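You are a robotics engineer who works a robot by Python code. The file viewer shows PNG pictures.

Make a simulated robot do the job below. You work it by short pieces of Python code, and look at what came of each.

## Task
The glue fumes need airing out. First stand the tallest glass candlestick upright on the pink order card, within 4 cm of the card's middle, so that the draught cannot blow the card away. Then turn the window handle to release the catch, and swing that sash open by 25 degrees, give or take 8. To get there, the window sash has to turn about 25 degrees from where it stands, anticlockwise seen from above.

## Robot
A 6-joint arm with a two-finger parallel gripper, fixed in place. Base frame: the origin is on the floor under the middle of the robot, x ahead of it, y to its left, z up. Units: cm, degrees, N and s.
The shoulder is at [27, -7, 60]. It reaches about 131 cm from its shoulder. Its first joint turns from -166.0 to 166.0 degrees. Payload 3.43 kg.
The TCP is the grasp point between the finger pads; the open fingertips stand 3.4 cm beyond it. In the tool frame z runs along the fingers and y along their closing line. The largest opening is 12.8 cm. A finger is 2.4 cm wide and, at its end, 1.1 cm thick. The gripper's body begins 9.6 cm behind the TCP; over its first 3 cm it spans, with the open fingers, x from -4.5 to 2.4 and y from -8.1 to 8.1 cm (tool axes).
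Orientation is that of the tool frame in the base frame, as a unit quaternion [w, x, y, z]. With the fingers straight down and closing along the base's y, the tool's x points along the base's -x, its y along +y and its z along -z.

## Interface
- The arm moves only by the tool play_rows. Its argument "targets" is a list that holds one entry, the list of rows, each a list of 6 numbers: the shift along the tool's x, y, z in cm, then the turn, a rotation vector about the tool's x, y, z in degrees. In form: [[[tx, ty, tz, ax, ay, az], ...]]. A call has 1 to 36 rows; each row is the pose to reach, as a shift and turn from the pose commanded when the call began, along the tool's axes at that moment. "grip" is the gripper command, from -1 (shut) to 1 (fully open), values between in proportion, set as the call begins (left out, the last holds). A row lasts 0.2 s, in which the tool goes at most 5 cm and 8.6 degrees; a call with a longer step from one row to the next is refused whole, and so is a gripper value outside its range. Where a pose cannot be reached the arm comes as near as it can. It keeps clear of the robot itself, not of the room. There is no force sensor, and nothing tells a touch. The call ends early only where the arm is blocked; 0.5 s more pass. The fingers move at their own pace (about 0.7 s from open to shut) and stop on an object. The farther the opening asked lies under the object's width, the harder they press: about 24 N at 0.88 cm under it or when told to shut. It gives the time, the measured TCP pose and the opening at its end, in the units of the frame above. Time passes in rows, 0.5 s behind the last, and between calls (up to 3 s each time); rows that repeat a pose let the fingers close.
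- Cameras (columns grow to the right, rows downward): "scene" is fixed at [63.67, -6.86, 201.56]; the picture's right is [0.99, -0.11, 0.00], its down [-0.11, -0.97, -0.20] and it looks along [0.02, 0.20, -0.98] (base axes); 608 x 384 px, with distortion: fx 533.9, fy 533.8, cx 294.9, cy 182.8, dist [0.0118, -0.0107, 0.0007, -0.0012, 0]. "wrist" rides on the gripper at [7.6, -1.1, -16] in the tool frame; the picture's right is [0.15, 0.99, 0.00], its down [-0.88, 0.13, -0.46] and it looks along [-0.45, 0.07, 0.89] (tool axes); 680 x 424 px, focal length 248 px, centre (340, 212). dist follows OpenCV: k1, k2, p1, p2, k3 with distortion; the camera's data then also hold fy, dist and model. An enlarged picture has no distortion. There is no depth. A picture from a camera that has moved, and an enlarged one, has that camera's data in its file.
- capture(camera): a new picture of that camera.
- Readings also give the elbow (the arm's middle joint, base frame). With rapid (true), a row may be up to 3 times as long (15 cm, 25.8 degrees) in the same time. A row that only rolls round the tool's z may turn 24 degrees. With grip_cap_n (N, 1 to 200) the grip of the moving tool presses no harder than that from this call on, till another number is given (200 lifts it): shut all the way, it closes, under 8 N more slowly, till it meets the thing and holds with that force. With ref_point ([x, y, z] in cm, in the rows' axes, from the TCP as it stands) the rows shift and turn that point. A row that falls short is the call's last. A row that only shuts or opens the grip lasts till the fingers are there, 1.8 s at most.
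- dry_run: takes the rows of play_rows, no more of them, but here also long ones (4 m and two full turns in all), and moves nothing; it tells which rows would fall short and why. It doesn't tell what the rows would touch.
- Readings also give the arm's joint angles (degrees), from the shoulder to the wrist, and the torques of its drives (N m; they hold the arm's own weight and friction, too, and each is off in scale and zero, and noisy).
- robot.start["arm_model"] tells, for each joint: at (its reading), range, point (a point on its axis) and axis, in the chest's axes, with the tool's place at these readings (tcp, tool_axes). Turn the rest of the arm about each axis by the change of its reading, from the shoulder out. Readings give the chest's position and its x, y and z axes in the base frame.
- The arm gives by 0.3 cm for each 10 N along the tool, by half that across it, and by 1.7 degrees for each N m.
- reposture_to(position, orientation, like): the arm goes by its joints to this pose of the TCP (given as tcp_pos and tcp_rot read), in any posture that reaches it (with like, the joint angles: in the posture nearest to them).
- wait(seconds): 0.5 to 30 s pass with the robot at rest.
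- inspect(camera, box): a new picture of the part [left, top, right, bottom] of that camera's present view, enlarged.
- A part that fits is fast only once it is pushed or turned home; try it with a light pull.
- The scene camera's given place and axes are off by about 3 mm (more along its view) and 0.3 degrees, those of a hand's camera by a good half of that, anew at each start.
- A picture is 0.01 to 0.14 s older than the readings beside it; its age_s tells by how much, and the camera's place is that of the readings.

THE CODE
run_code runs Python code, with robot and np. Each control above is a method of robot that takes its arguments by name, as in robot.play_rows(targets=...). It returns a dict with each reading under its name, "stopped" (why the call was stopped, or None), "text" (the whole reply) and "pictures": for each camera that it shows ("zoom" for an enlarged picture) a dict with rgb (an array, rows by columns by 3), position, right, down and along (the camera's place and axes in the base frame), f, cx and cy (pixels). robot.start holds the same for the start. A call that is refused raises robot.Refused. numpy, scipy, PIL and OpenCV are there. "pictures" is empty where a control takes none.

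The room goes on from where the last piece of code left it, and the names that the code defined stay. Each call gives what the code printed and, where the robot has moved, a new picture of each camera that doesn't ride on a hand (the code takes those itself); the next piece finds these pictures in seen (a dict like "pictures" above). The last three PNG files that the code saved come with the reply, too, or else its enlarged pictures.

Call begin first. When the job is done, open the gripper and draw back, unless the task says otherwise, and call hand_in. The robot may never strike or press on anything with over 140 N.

Request:
begin()

```text
The code runs in /workdir/runs/start0.
time: 0.0
tcp_pos: [80.82, 5.19, 92.56]
tcp_rot: [-0.001, -0.001, 1.0, 0.0]
grip_width: 12.81
joint angles: [-12.7, 1.6, 0.0, 92.6, 0.0, 85.8, 12.7]
joint torques: [0.19, -21.21, 0.81, -16.67, -0.01, -0.09, 0.03]
elbow: [32.88, -5.58, 117.05]
chest position: [27.12, 0.01, 59.81]
chest axes: [[1.0, 0.0, -0.0016], [0.0, 1.0, 0.0004], [0.0016, -0.0004, 1.0]]
at 0 s; pictures: scene
```

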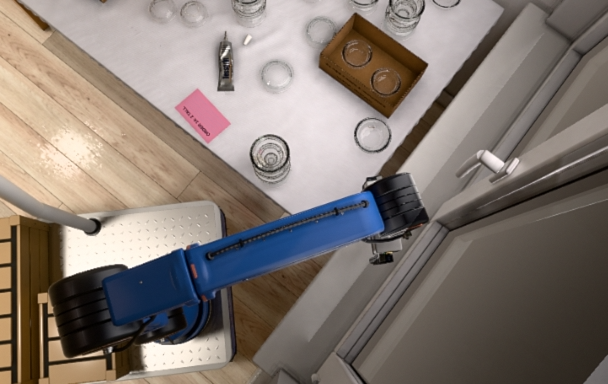

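```python
import numpy as np, cv2
from PIL import Image
print(robot.start.keys())
for k,v in robot.start.items():
    if k!='pictures': print(k, v)
s=robot.capture(camera='scene')
p=s['pictures']['scene']; print({k:v for k,v in p.items() if k!='rgb'})
Image.fromarray(p['rgb']).resize((1520,960),Image.LANCZOS).save('scene.png')
w=robot.capture(camera='wrist')
p=w['pictures']['wrist']; print({k:v for k,v in p.items() if k!='rgb'})
Image.fromarray(p['rgb']).resize((1360,848),Image.LANCZOS).save('wrist.png')
```

```text
dict_keys(['stopped', 'text', 'time', 'tcp_pos', 'tcp_rot', 'grip_width', 'joint angles', 'joint torques', 'elbow', 'chest position', 'chest axes', 'pictures', 'arm_model'])
stopped None
text time: 0.0
tcp_pos: [80.82, 5.19, 92.56]
tcp_rot: [-0.001, -0.001, 1.0, 0.0]
grip_width: 12.81
joint angles: [-12.7, 1.6, 0.0, 92.6, 0.0, 85.8, 12.7]
joint torques: [0.19, -21.21, 0.81, -16.67, -0.01, -0.09, 0.03]
elbow: [32.88, -5.58, 117.05]
chest position: [27.12, 0.01, 59.81]
chest axes: [[1.0, 0.0, -0.0016], [0.0, 1.0, 0.0004], [0.0016, -0.0004, 1.0]]
time 0.0
tcp_pos [80.82, 5.19, 92.56]
tcp_rot [-0.001, -0.001, 1.0, 0.0]
grip_width 12.81
joint angles [-12.7, 1.6, 0.0, 92.6, 0.0, 85.8, 12.7]
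joint torques [0.19, -21.21, 0.81, -16.67, -0.01, -0.09, 0.03]
elbow [32.88, -5.58, 117.05]
chest position [27.12, 0.01, 59.81]
chest axes [[1.0, 0.0, -0.0016], [0.0, 1.0, 0.0004], [0.0016, -0.0004, 1.0]]
arm_model {'at': [-12.74, 1.64, 0.0, 92.57, -0.01, 85.76, 12.74], 'range': [[-164.0, 164.0], [-84.0, 118.0], [0.0, 0.0], [2.0, 147.0], [-164.0, 164.0], [-115.0, 115.0], [-172.0, 172.0]], 'point': [[-0.07, -6.98, -16.33], [-0.09, -6.97, 0.17], [0.36, -6.86, 17.33], [5.79, -5.6, 57.26], [21.28, -2.1, 60.62], [53.54, 5.2, 58.24], [53.55, 5.19, 51.24]], 'axis': [[0.0016, -0.0004, -1.0], [-0.2205, 0.9754, -0.0008], [0.0, 0.0, 0.0], [-0.2205, 0.9754, -0.0008], [0.9729, 0.2199, -0.0719], [-0.2205, 0.9754, -0.001], [0.0022, -0.0005, -1.0]], 'slides': [False, False, False, False, False, False, False], 'tcp': [53.59, 5.18, 33.14], 'tool_axes': [[-1.0, 0.0, -0.0022], [0.0, 1.0, -0.0005], [0.0022, -0.0005, -1.0]]}
{'position': array([ 63.67,  -6.86, 201.56]), 'right': array([ 0.9937, -0.112 ,  0.    ]), 'down': array([-0.1097, -0.9729, -0.2038]), 'along': array([ 0.0228,  0.2025, -0.979 ]), 'f': 533.9, 'cx': 294.9, 'cy': 182.8, 'fy': 533.8, 'dist': array([ 0.0118, -0.0107,  0.0007, -0.0012,  0.    ]), 'model': 'radial', 'age_s': 0.032}
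{'position': array([ 73.42,   4.01, 108.64]), 'right': array([-1.471e-01,  9.891e-01,  3.000e-04]), 'down': array([0.8804, 0.1308, 0.4558]), 'along': array([ 0.4508,  0.0673, -0.89  ]), 'f': 248.2, 'cx': 340.0, 'cy': 212.0, 'age_s': 0.035}
at 0 s; pictures: scene.png, wrist.png
```

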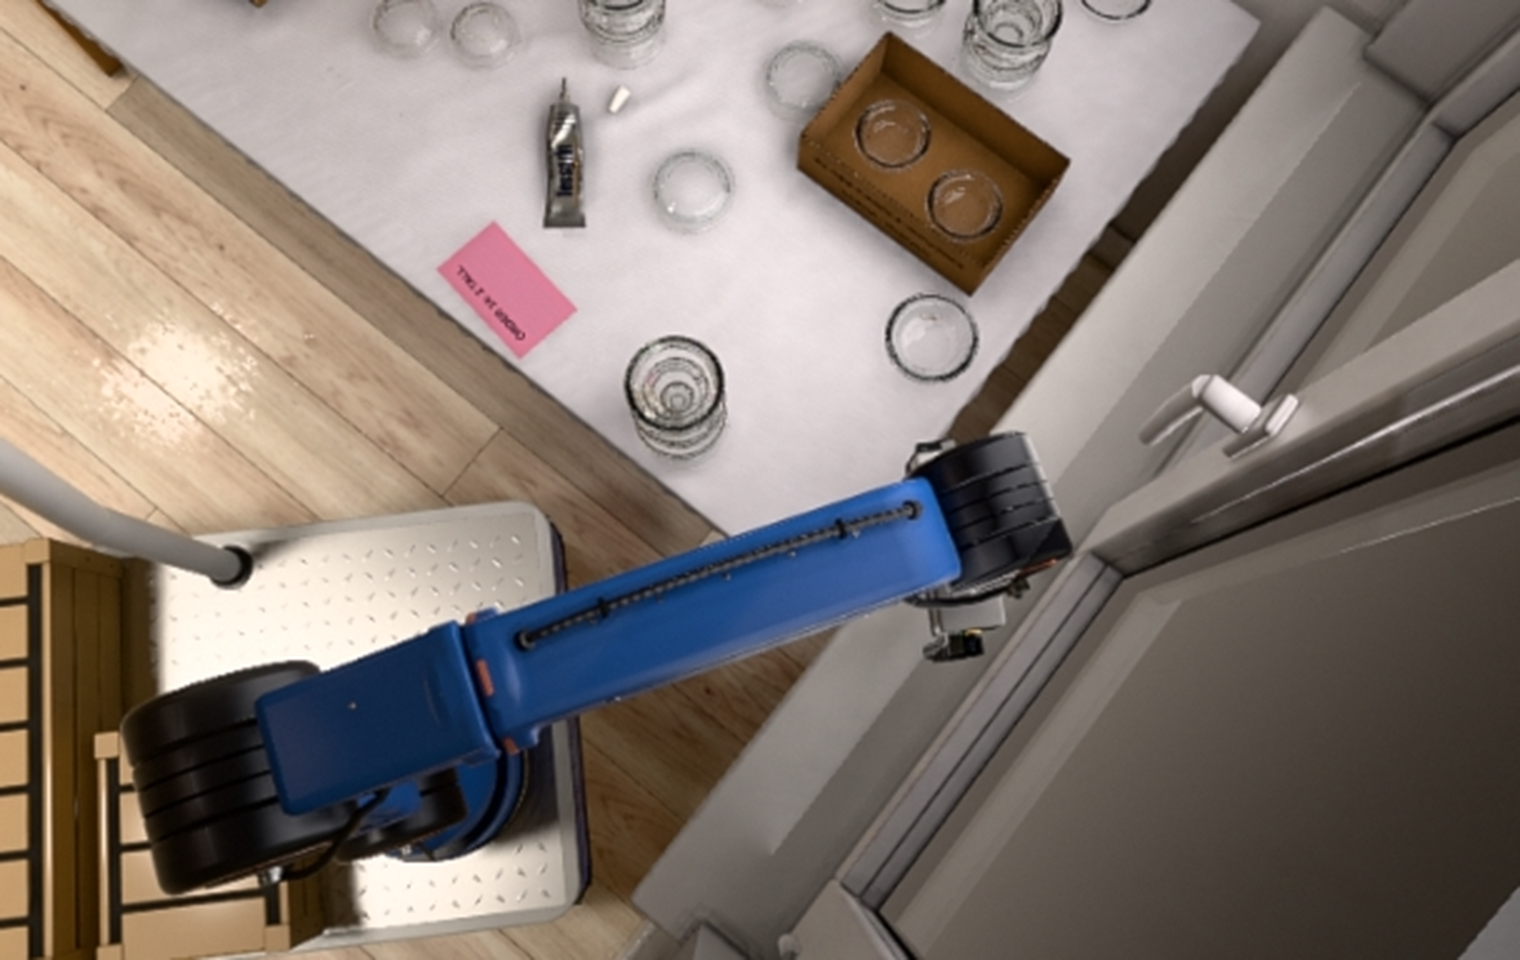

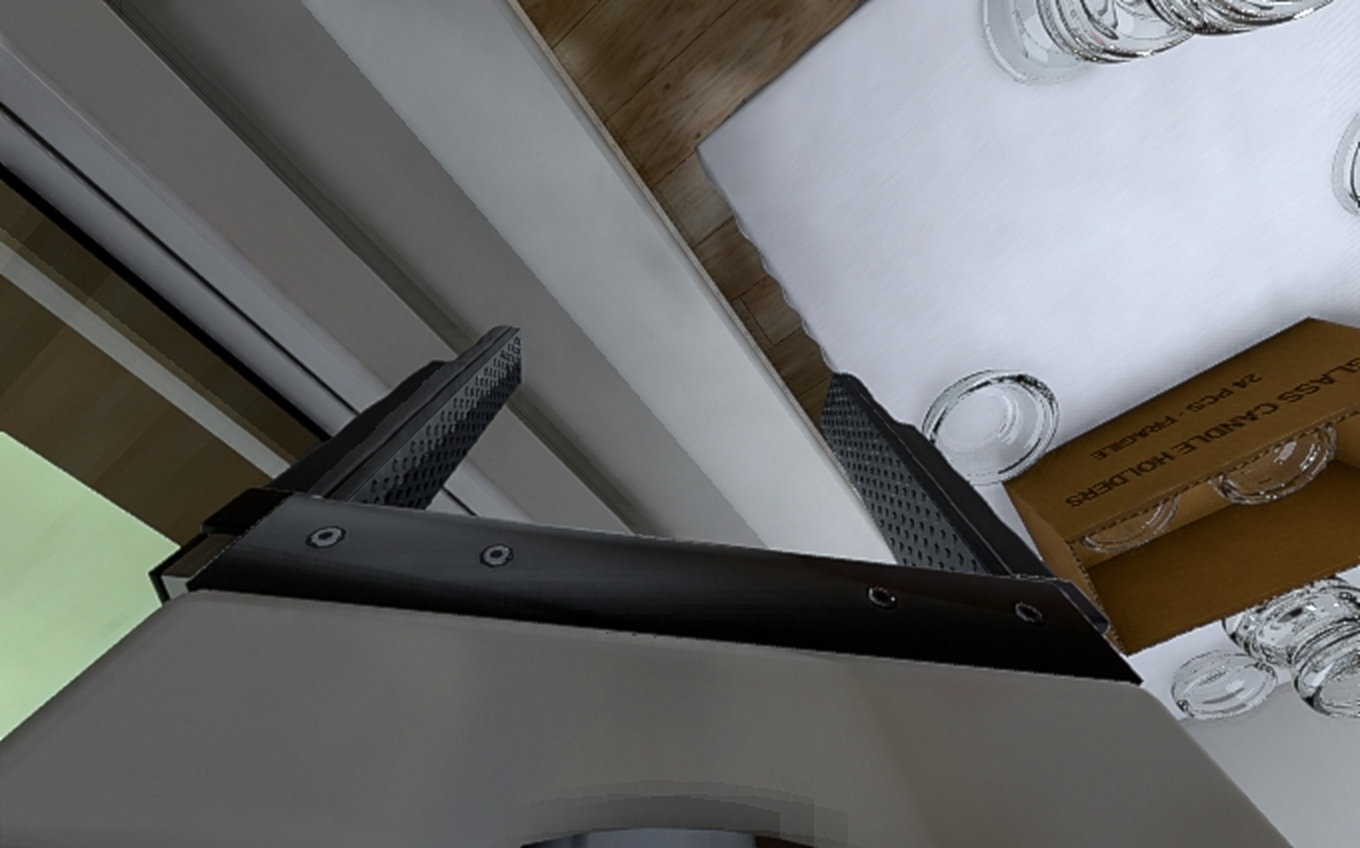

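```python
from scipy.spatial.transform import Rotation as Rot
def ray(p,u,v):
    fx=p['f']; fy=p.get('fy',fx)
    if 'dist' in p and p['dist'] is not None:
        K=np.array([[fx,0,p['cx']],[0,fy,p['cy']],[0,0,1]])
        x,y=cv2.undistortPoints(np.array([[[u,v]]],float),K,np.array(p['dist']))[0,0]
    else:
        x=(u-p['cx'])/fx; y=(v-p['cy'])/fy
    d=np.array(p['along'])+x*np.array(p['right'])+y*np.array(p['down'])
    return np.array(p['position'],float), d/np.linalg.norm(d)
def onz(p,u,v,z):
    o,d=ray(p,u,v); return o+d*(z-o[2])/d[2]
def tri(*obs):
    A=np.zeros((3,3)); b=np.zeros(3); rs=[]
    for p,u,v in obs:
        o,d=ray(p,u,v); M=np.eye(3)-np.outer(d,d); A+=M; b+=M@o; rs.append((o,M))
    X=np.linalg.solve(A,b)
    return X.round(2),[round(float(np.linalg.norm(M@(X-o))),2) for o,M in rs]
def proj(p,X):
    X=np.array(X,float)-p['position']
    x,y,z=X@p['right'],X@p['down'],X@p['along']
    x/=z;y/=z
    if 'dist' in p and p['dist'] is not None:
        k1,k2,p1,p2,k3=p['dist']; r2=x*x+y*y; c=1+k1*r2+k2*r2*r2+k3*r2**3
        x,y=x*c+2*p1*x*y+p2*(r2+2*x*x), y*c+p1*(r2+2*y*y)+2*p2*x*y
    return np.array([p['cx']+p['f']*x,p['cy']+p.get('fy',p['f'])*y])
def save(p,name,s=2):
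    h,w=p['rgb'].shape[:2]
    Image.fromarray(p['rgb']).resize((int(w*s),int(h*s)),Image.LANCZOS).save(name)
S0=s['pictures']['scene']; W0=w['pictures']['wrist']
print(tri((S0,931/2.5,337/2.5),(W0,990/2,420/2)))
print(tri((S0,974/2.5,293/2.5),(W0,1005/2,482/2)))
print(tri((S0,799/2.5,163/2.5),(W0,1310/2,318/2)))
z1=robot.inspect(camera='scene',box=[160,0,320,100])['pictures']['zoom']
z2=robot.inspect(camera='scene',box=[300,0,480,110])['pictures']['zoom']
z3=robot.inspect(camera='scene',box=[420,110,560,210])['pictures']['zoom']
print(z1['rgb'].shape,{k:v for k,v in z1.items() if k!='rgb'})
```

```text
(array([86.61, 29.09, 75.76]), [0.26, 0.26])
(array([91.79, 33.22, 75.13]), [0.06, 0.06])
(array([76.22, 49.28, 74.15]), [0.14, 0.14])
(384, 608, 3) {'position': array([ 63.67,  -6.86, 201.56]), 'right': array([ 0.9937, -0.112 ,  0.    ]), 'down': array([-0.1097, -0.9729, -0.2038]), 'along': array([ 0.0228,  0.2025, -0.979 ]), 'f': 2031.0, 'cx': 512.1, 'cy': 696.8, 'age_s': 0.032}
at 0 s; pictures: 004_zoom.png, 005_zoom.png, 006_zoom.png
```

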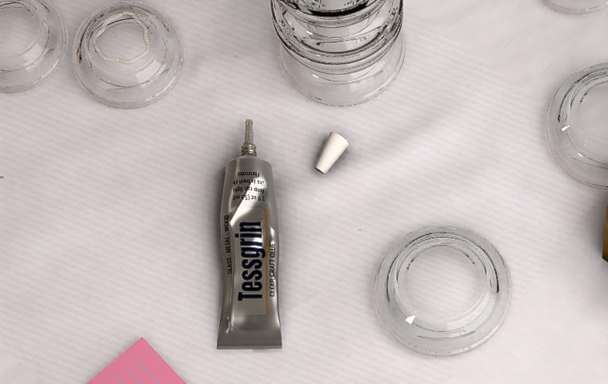

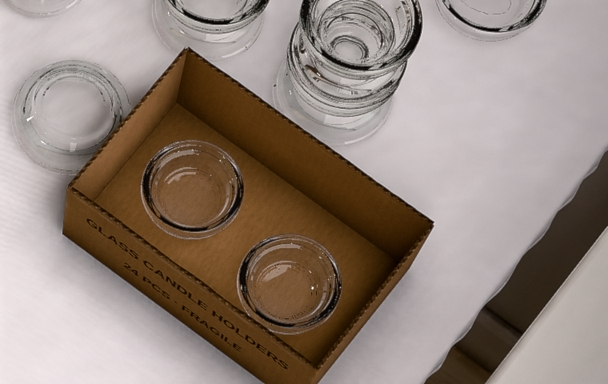

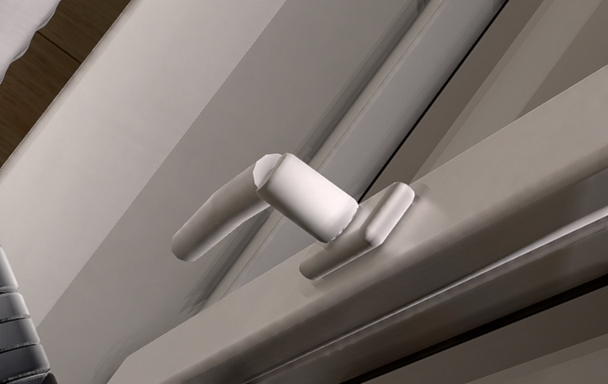

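```python
for n,(u,v) in dict(card=(507,290),cand1=(678,412),cand2=(622,30),cand3=(1003,55),tube=(565,160),sill1=(1325,8),sill2=(636,900)).items():
    print(n,onz(S0,u/2.5,v/2.5,74.5).round(1))
def q2R(q): return Rot.from_quat([q[1],q[2],q[3],q[0]]).as_matrix()
def R2q(R):
    x,y,z,w=Rot.from_matrix(R).as_quat(); return [w,x,y,z]
class St: pass
st=St(); st.p=np.array(robot.start['tcp_pos'],float); st.R=q2R(robot.start['tcp_rot']); st.last=robot.start
def rel(p,R,p0=None,R0=None):
    p0=st.p if p0 is None else p0; R0=st.R if R0 is None else R0
    return list(map(float,R0.T@(np.array(p)-p0)))+list(map(float,Rot.from_matrix(R0.T@R).as_rotvec(degrees=True)))
def interp(p0,R0,p1,R1,dp=3.0,da=6.0,smooth=True):
    rv=Rot.from_matrix(R0.T@R1).as_rotvec()
    n=max(1,int(np.ceil(max(np.linalg.norm(p1-p0)/dp,np.degrees(np.linalg.norm(rv))/da))))
    return [(p0+(p1-p0)*t,R0@Rot.from_rotvec(rv*t).as_matrix()) for t in np.arange(1,n+1)/n]
def report(r):
    pm=np.array(r['tcp_pos']); Rm=q2R(r['tcp_rot'])
    print('t',r['time'],'pos',pm,'err',(pm-st.p).round(2),'rot err',(st.R@Rot.from_matrix(st.R.T@Rm).as_rotvec(degrees=True)).round(2),'w',r['grip_width'],'stop',r['stopped'])
    print('   q',r['joint angles'],'tau',r['joint torques'],'elbow',r['elbow'])
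def play(poses,quiet=False,**kw):
    r=None
    for i in range(0,len(poses),36):
        ch=poses[i:i+36]
        r=robot.play_rows(targets=[[rel(p,R) for p,R in ch]],**kw)
        st.last=r
        if r['stopped']:
            print('STOPPED',r['text']); st.p=np.array(r['tcp_pos'],float); st.R=q2R(r['tcp_rot']); return r
        st.p,st.R=np.array(ch[-1][0],float),ch[-1][1]
    if not quiet: report(r)
    return r
def move(p,R=None,dp=3.0,da=6.0,**kw):
    R=st.R if R is None else R
    return play(interp(st.p,st.R,np.array(p,float),R,dp,da),**kw)
def dry(p,R=None):
    R=st.R if R is None else R
    poses=interp(st.p,st.R,np.array(p,float),R,5,8)
    r=robot.dry_run(targets=[[rel(a,b) for a,b in poses][-36:]]); print(r['text']); return r
def frame(z,x):
    z=np.array(z,float); z/=np.linalg.norm(z); x=np.array(x,float); x=x-z*(x@z); x/=np.linalg.norm(x)
    return np.column_stack([x,np.cross(z,x),z])
def wrist(name=None,s=2):
    p=robot.capture(camera='wrist')['pictures']['wrist']
    if name: save(p,name,s)
    return p
r=move([76,10,112]); print(r['text'])
r=move([68,35,118])
W1=wrist('w1.png')
```

```text
card [45.7 38.9 74.5]
cand1 [61.4 24.5 74.5]
cand2 [59.8 65.9 74.5]
cand3 [98.8 58.7 74.5]
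tube [52.7 52.1 74.5]
sill1 [133.1  60.2  74.5]
sill2 [ 52.9 -20.4  74.5]
t 2.6 pos [ 75.91   9.89 112.33] err [-0.09 -0.11  0.33] rot err [0. 0. 0.] w 12.81 stop None
   q [-19.1, 2.8, 0.0, 67.5, 0.0, 109.6, 19.1] tau [0.38, -20.33, 1.04, -15.11, 0.05, -0.02, 0.07] elbow [33.86, -4.68, 116.99]
time: 2.6
tcp_pos: [75.91, 9.89, 112.33]
tcp_rot: [-0.001, -0.001, 1.0, 0.0]
grip_width: 12.81
joint angles: [-19.1, 2.8, 0.0, 67.5, 0.0, 109.6, 19.1]
joint torques: [0.38, -20.33, 1.04, -15.11, 0.05, -0.02, 0.07]
elbow: [33.86, -4.68, 116.99]
joints allow a turn about the tool's z of: [150.0, -190.0]
chest position: [27.12, 0.02, 59.81]
chest axes: [[1.0, 0.0, -0.0015], [0.0, 1.0, 0.0003], [0.0015, -0.0003, 1.0]]
t 4.8 pos [ 70.42  26.65 115.99] err [ 2.42 -8.35 -2.01] rot err [ 0.34 -0.23 -0.  ] w 12.81 stop None
   q [-37.8, 8.2, 0.0, 56.0, 0.0, 115.4, 37.9] tau [0.55, -24.8, 0.75, -14.08, 0.04, -0.08, -0.05] elbow [36.98, 0.91, 115.94]
at 5 s; pictures: scene, w1.png
```

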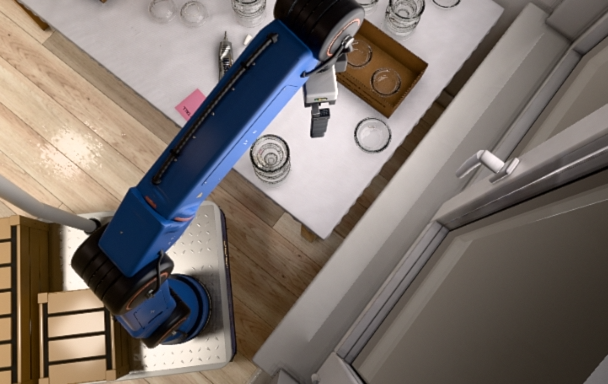

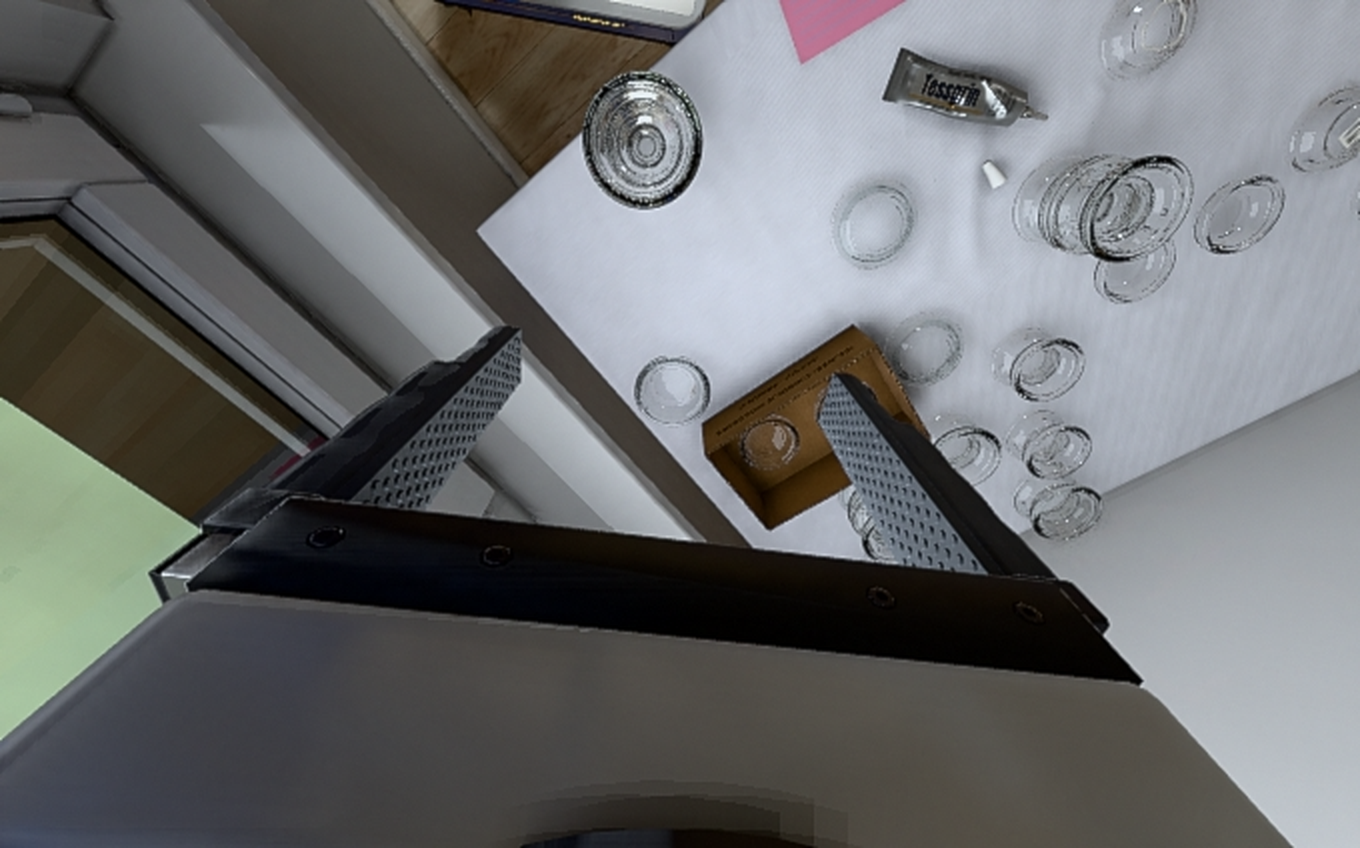

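```python
print(r['text']); print([k for k in r])
```

```text
time: 4.8
tcp_pos: [70.42, 26.65, 115.99]
tcp_rot: [0.001, -0.001, 1.0, 0.003]
grip_width: 12.81
joint angles: [-37.8, 8.2, 0.0, 56.0, 0.0, 115.4, 37.9]
joint torques: [0.55, -24.8, 0.75, -14.08, 0.04, -0.08, -0.05]
elbow: [36.98, 0.91, 115.94]
out of reach, approached as far as the arm can: row 7 (row 7: joint 5 at its end (1 is at the shoulder); short by 3.1 cm and 1.0 degrees)
joints allow a turn about the tool's z of: [130.0, -210.0]
chest position: [27.12, 0.05, 59.81]
chest axes: [[1.0, 0.0001, -0.0015], [-0.0001, 1.0, -0.0002], [0.0015, 0.0002, 1.0]]
['stopped', 'text', 'time', 'tcp_pos', 'tcp_rot', 'grip_width', 'joint angles', 'joint torques', 'elbow', 'out of reach, approached as far as the arm can', "joints allow a turn about the tool's z of", 'chest position', 'chest axes', 'pictures']
at 5 s; pictures: none, as the robot has not moved
```

```python
from scipy.optimize import least_squares
AM=robot.start['arm_model']; CH=np.array(robot.start['chest position']); CA=np.array(robot.start['chest axes']).T
IDX=[0,1,3,4,5,6]
def fk(q,full=False):
    R=np.eye(3); t=np.zeros(3); pts=[]
    for i in range(7):
        pt=np.array(AM['point'][i]); pts.append(CH+CA@(R@pt+t))
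        if i==2: continue
        a=np.array(AM['axis'][i]); a=a/np.linalg.norm(a)
        Ri=Rot.from_rotvec(a*np.radians(q[i]-AM['at'][i])).as_matrix()
        t=R@(pt-Ri@pt)+t; R=R@Ri
    p=CH+CA@(R@np.array(AM['tcp'])+t); Rt=CA@R@np.array(AM['tool_axes']).T
    return (p,Rt,pts) if full else (p,Rt)
LO=np.array([AM['range'][i][0] for i in IDX]); HI=np.array([AM['range'][i][1] for i in IDX])
def ik(p,R,q0,bounded=False):
    def f(x):
        q=np.zeros(7); q[IDX]=x; pp,RR=fk(q)
        return np.r_[pp-p,Rot.from_matrix(R.T@RR).as_rotvec()*30]
    x0=np.array(q0,float)[IDX]
    s=least_squares(f,np.clip(x0,LO+.1,HI-.1),bounds=(LO,HI)) if bounded else least_squares(f,x0,method='lm')
    q=np.zeros(7); q[IDX]=s.x
    return q.round(1),round(float(np.linalg.norm(s.fun)),2)
print(fk(r['joint angles']))
def play(poses,quiet=False,**kw):
    r=None
    for i in range(0,len(poses),36):
        ch=poses[i:i+36]
        r=robot.play_rows(targets=[[rel(p,R) for p,R in ch]],**kw)
        st.last=r
        if r['stopped'] or any('out of reach' in k for k in r):
            print('STOPPED/SHORT',r['text']); st.p=np.array(r['tcp_pos'],float); st.R=q2R(r['tcp_rot']); st.ok=False; return r
        st.p,st.R=np.array(ch[-1][0],float),ch[-1][1]
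    st.ok=True
    if not quiet: report(r)
    return r
st.p=np.array(r['tcp_pos'],float); st.R=q2R(r['tcp_rot'])
r=move(st.p+[0,0,-0.5])
print(tri((S0,675/2.5,383/2.5),(W1,643/2,139/2)))
print(tri((S0,1012/2.5,3/2.5),(W1,643/2,139/2)))
print('corner',tri((seen['scene'],324,239),(W1,478/2,232/2),(W0,698/2,147/2)))
print('card corner',tri((S0,577/2.5,310/2.5),(W1,803/2,64/2)))
```

```text
(array([ 70.26228831,  26.57117209, 116.15831301]), array([[-0.99998661,  0.0017564 ,  0.00557602],
       [ 0.00178195,  0.99998952,  0.00426645],
       [-0.00556846,  0.0042763 , -0.99997926]]))
t 5.5 pos [ 70.47  26.49 115.38] err [ 0.05 -0.16 -0.11] rot err [0. 0. 0.] w 12.81 stop None
   q [-37.7, 7.8, 0.0, 57.2, 0.0, 114.6, 37.7] tau [0.34, -23.88, 1.12, -14.29, -0.08, -0.09, -0.02] elbow [36.78, 0.42, 116.38]
(array([61.64, 22.62, 92.56]), [0.07, 0.07])
(array([ 70.56,  23.2 , 154.31]), [7.73, 7.73])
corner (array([72.05,  4.96, 75.19]), [0.13, 0.09, 0.08])
card corner (array([52.71, 35.54, 75.77]), [0.15, 0.15])
at 5 s; pictures: scene
```

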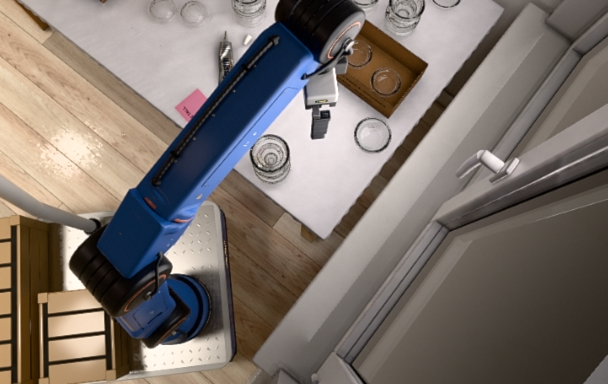

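```python
az=np.radians(80); h=np.array([np.cos(az),np.sin(az),0])
t=np.radians(25); R=frame(h*np.sin(t)+[0,0,-np.cos(t)],-h)
P=np.array([64,42,113.])
print(ik(P,R,r['joint angles']))
r=move(P,R)
W2=wrist('w2.png')
```

```text
(array([-47.6,   2.4,   0. ,  70.3,  13.1,  85.9, -30.8]), 0.0)
t 8.7 pos [ 64.16  41.72 113.09] err [ 0.16 -0.28  0.09] rot err [-0.1  -0.14  0.16] w 12.81 stop None
   q [-47.5, 2.5, 0.0, 69.9, 12.9, 86.2, -31.1] tau [0.86, -21.25, 1.07, -15.53, 0.29, -0.6, 0.05] elbow [31.67, -1.81, 116.76]
at 9 s; pictures: scene, w2.png
```

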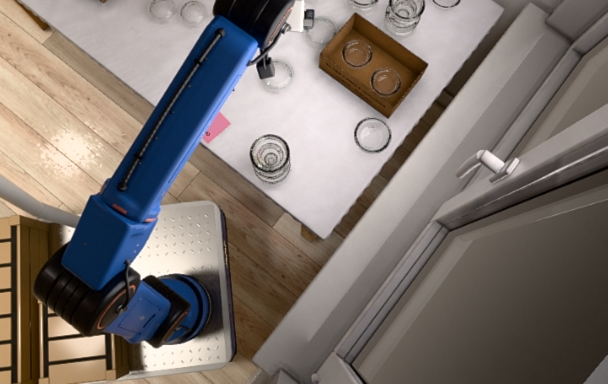

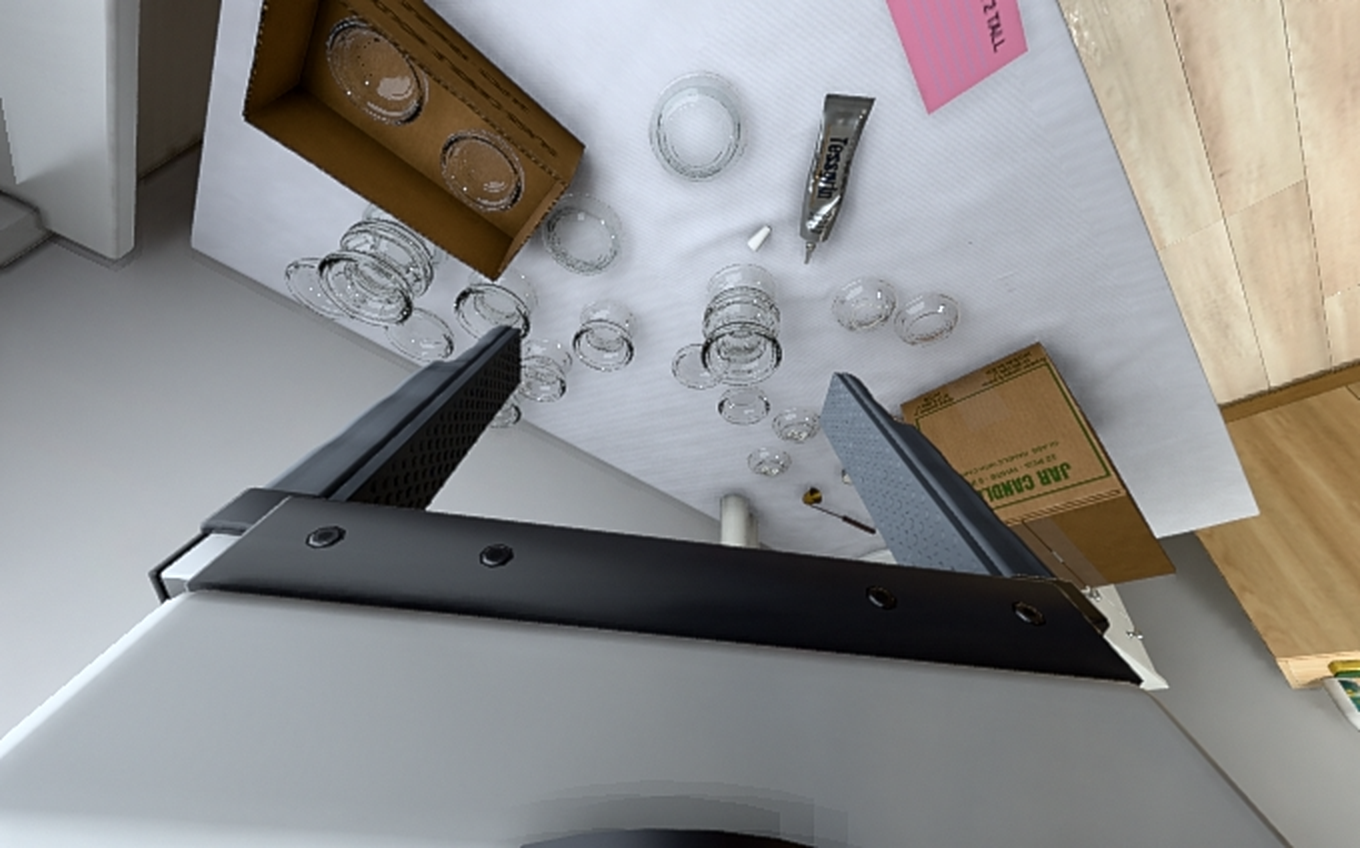

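```python
Za=robot.inspect(camera='wrist',box=[300,110,440,210])['pictures']['zoom']; save(Za,'za.png',1.5)
Zb=robot.inspect(camera='wrist',box=[125,85,265,185])['pictures']['zoom']; save(Zb,'zb.png',1.5)
print('cand2 top',tri((W1,1137/2,208/2),(W2,742/2,356/2)))
print('cand3 top',tri((S0,1016/2.5,3/2.5),(W2,365/2,287/2)))
az=np.radians(100); h=np.array([np.cos(az),np.sin(az),0])
t=np.radians(48); R=frame(h*np.sin(t)+[0,0,-np.cos(t)],-h)
P=np.array([60,52,113.])
print(ik(P,R,r['joint angles']))
r=move(P,R)
W3=wrist(); Image.fromarray(W3['rgb'][::-1,::-1]).resize((1360,848),Image.LANCZOS).save('w3.png')
```

```text
cand2 top (array([60.76, 59.15, 92.1 ]), [0.15, 0.15])
cand3 top (array([97.86, 57.55, 85.61]), [0.53, 0.53])
(array([-48.3,   2.7,   0. ,  77.4,  38.3,  70.3, -55.2]), 0.0)
t 10.4 pos [ 60.39  51.86 113.05] err [ 0.39 -0.14  0.05] rot err [ 0.03 -0.39 -0.14] w 12.81 stop None
   q [-48.2, 2.6, 0.0, 77.3, 38.1, 70.1, -55.4] tau [0.52, -22.06, 0.95, -16.68, 0.71, -0.72, 0.07] elbow [31.77, -1.42, 117.17]
at 10 s; pictures: scene, za.png, zb.png, w3.png
```

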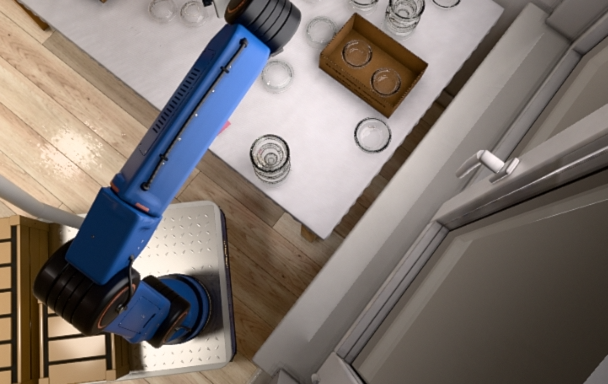

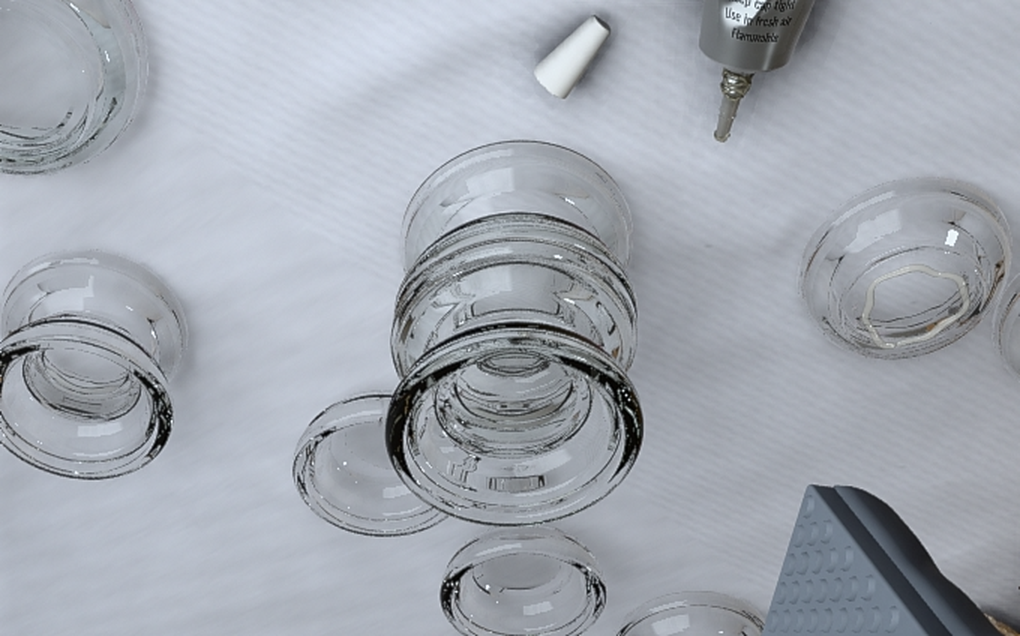

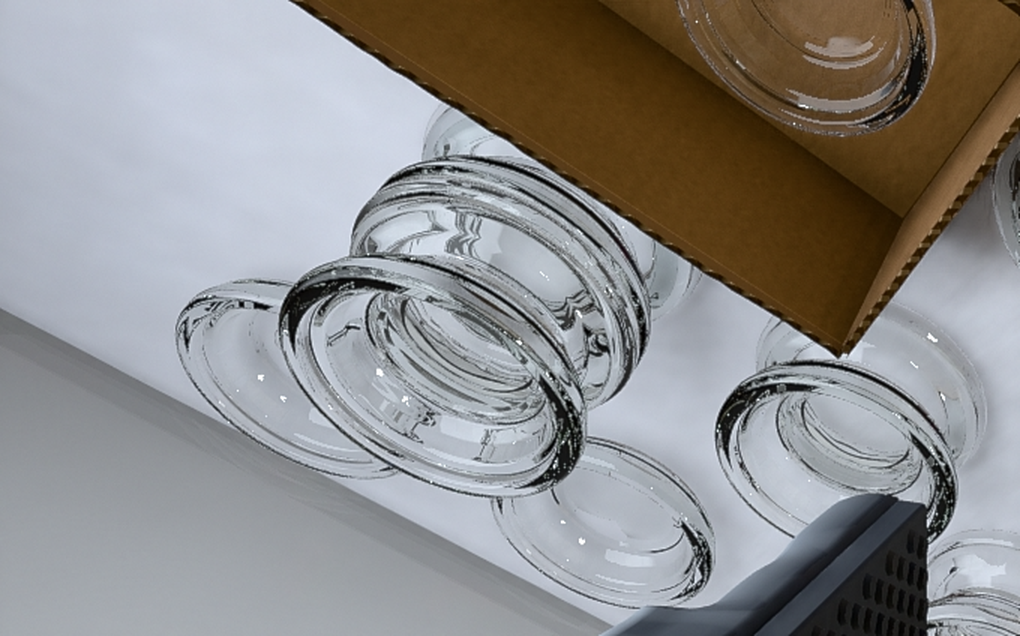

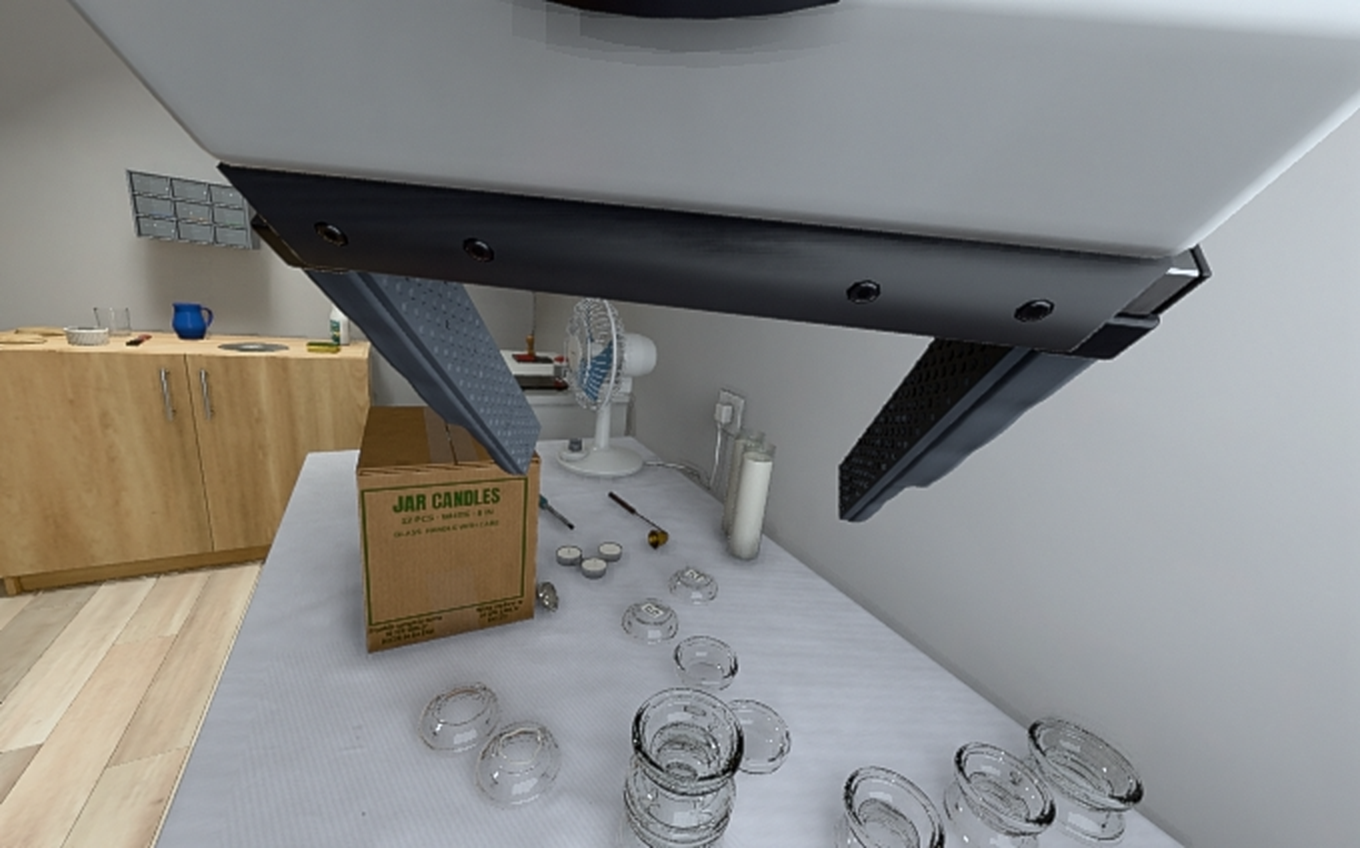

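```python
print(W1['position'],W2['position'],W3['position'])
print('cand2 top',tri((W1,1137/2,208/2),(W2,742/2,356/2),(W3,680-688/2,424-742/2)))
Zc=robot.inspect(camera='wrist',box=[280,0,400,90])['pictures']['zoom']; save(Zc,'zc.png',1.5)
# view from the left side, looking toward +x over all three stacks
az=np.radians(10); h=np.array([np.cos(az),np.sin(az),0])
t=np.radians(40); R=frame(h*np.sin(t)+[0,0,-np.cos(t)],-h)
P=np.array([42,46,100.])
print(ik(P,R,r['joint angles']))
P1=np.array([42,48,112.]); print(ik(P1,R,r['joint angles']))
```

```text
[ 62.92  25.25 131.83] [ 63.12  28.3  124.34] [ 64.5   35.32 118.07]
cand2 top (array([60.58, 64.04, 86.71]), [0.38, 0.21, 0.33])
(array([ -91. ,   -3.2,    0. ,   96.3,  320.1,   81.9, -274.9]), 0.0)
(array([-91. ,   0.8,   0. ,  77.8, -39.5,  93.1,  75.8]), 0.0)
at 10 s; pictures: zc.png
```

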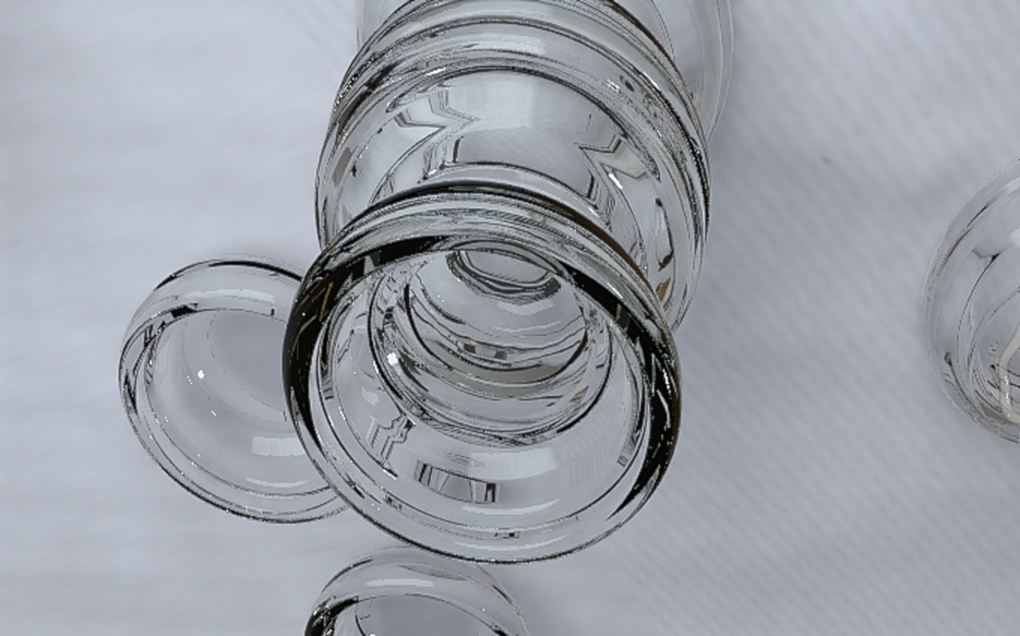

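```python
az=np.radians(15); h=np.array([np.cos(az),np.sin(az),0])
t=np.radians(45); R=frame(h*np.sin(t)+[0,0,-np.cos(t)],-h)
r=move([46,46,113.],R)
if st.ok: r=move([42,44,101.],R)
W4=wrist(); Image.fromarray(W4['rgb'][::-1,::-1]).resize((1360,848),Image.LANCZOS).save('w4.png'); print(W4['position'])
```

```text
t 13.9 pos [ 46.24  45.87 112.85] err [ 0.24 -0.13 -0.15] rot err [-0.12 -0.29 -0.52] w 12.81 stop None
   q [-87.8, -3.2, 0.0, 82.6, -43.0, 85.8, 70.5] tau [0.9, -16.3, 0.93, -16.22, -0.78, -0.3, 0.05] elbow [27.18, -5.77, 117.51]
t 15.3 pos [ 42.17  43.96 100.69] err [ 0.17 -0.04 -0.31] rot err [-0.05 -0.33 -0.36] w 12.81 stop None
   q [-92.8, -7.0, 0.0, 100.9, -45.3, 78.8, 84.2] tau [0.52, -13.42, 0.84, -17.13, -0.95, -0.07, 0.04] elbow [27.02, -9.43, 117.64]
[ 26.51  38.58 106.56]
at 15 s; pictures: scene, w4.png
```

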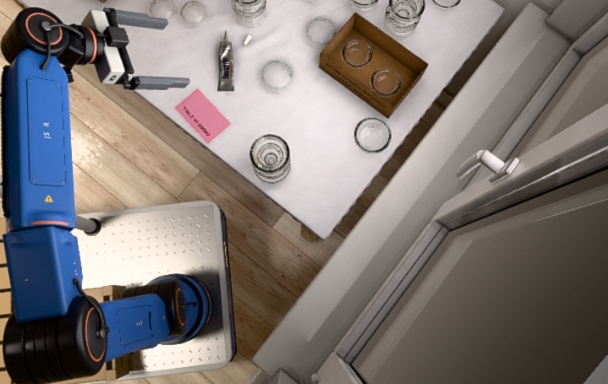

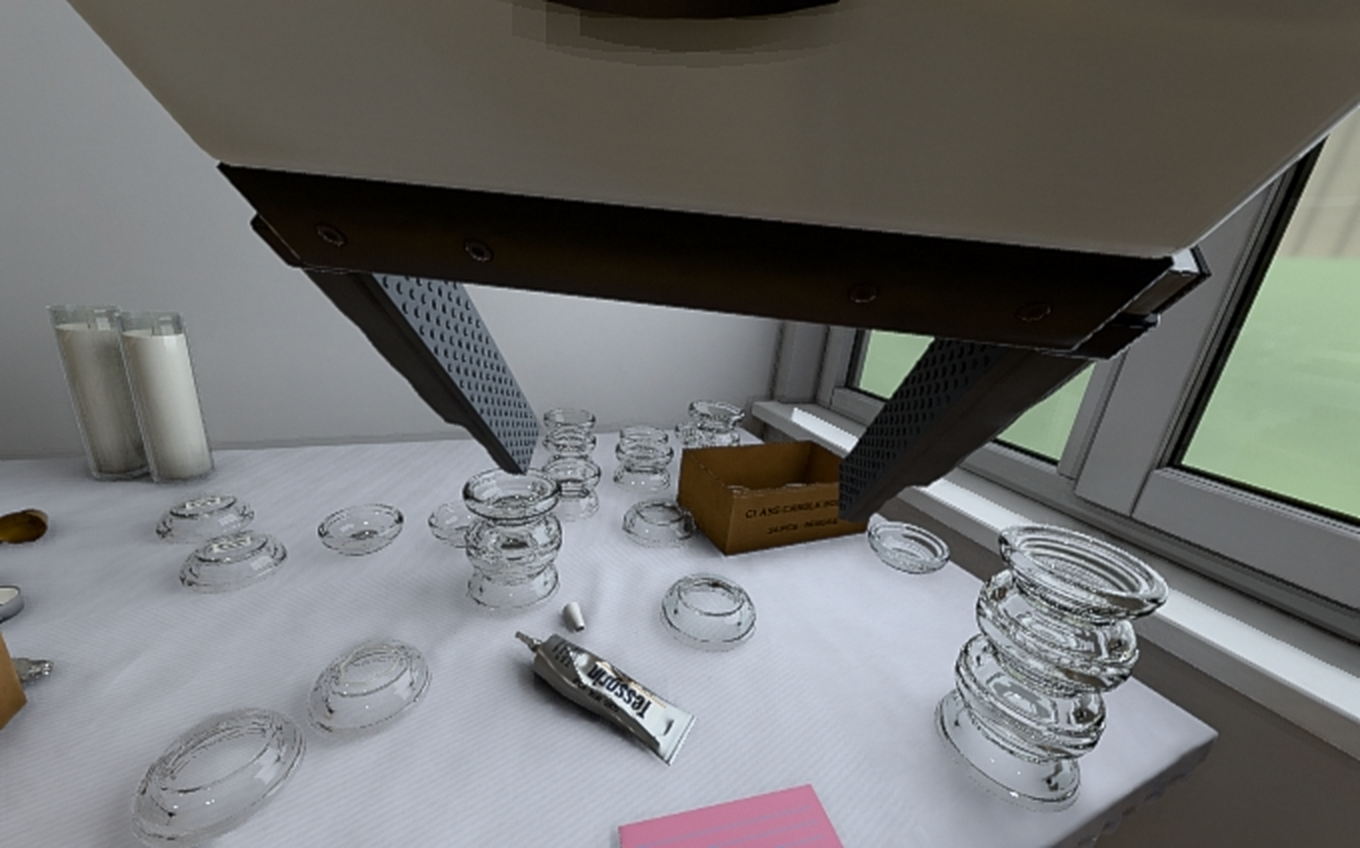

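```python
def f4(u,v): return (679.25-u/2,423.25-v/2)
print('c1 top',tri((S0,675/2.5,383/2.5),(W1,643/2,139/2),(W4,*f4(1083,568))))
print('c2 top',tri((W1,1137/2,208/2),(W3,*f4(688,742)),(W4,*f4(511,492))))
print('c3 top',tri((W2,365/2,287/2),(W4,*f4(716,409))))
print('c4 top',tri((W1,1066/2,511/2),(W4,*f4(569,416))))
Z1=robot.inspect(camera='wrist',box=[60,10,240,175])['pictures']['zoom']; save(Z1,'z1.png',2)
Z2=robot.inspect(camera='scene',box=[220,120,320,195])['pictures']['zoom']; save(Z2,'z2.png',2)
Z3=robot.inspect(camera='scene',box=[155,80,255,150])['pictures']['zoom']; save(Z3,'z3.png',2)
```

```text
c1 top (array([61.54, 22.68, 91.07]), [0.35, 0.16, 0.21])
c2 top (array([60.53, 65.44, 84.96]), [0.38, 0.36, 0.04])
c3 top (array([97.66, 56.85, 85.81]), [0.06, 0.06])
c4 top (array([94.56, 80.64, 80.38]), [0.2, 0.2])
at 15 s; pictures: z1.png, z2.png, z3.png
```

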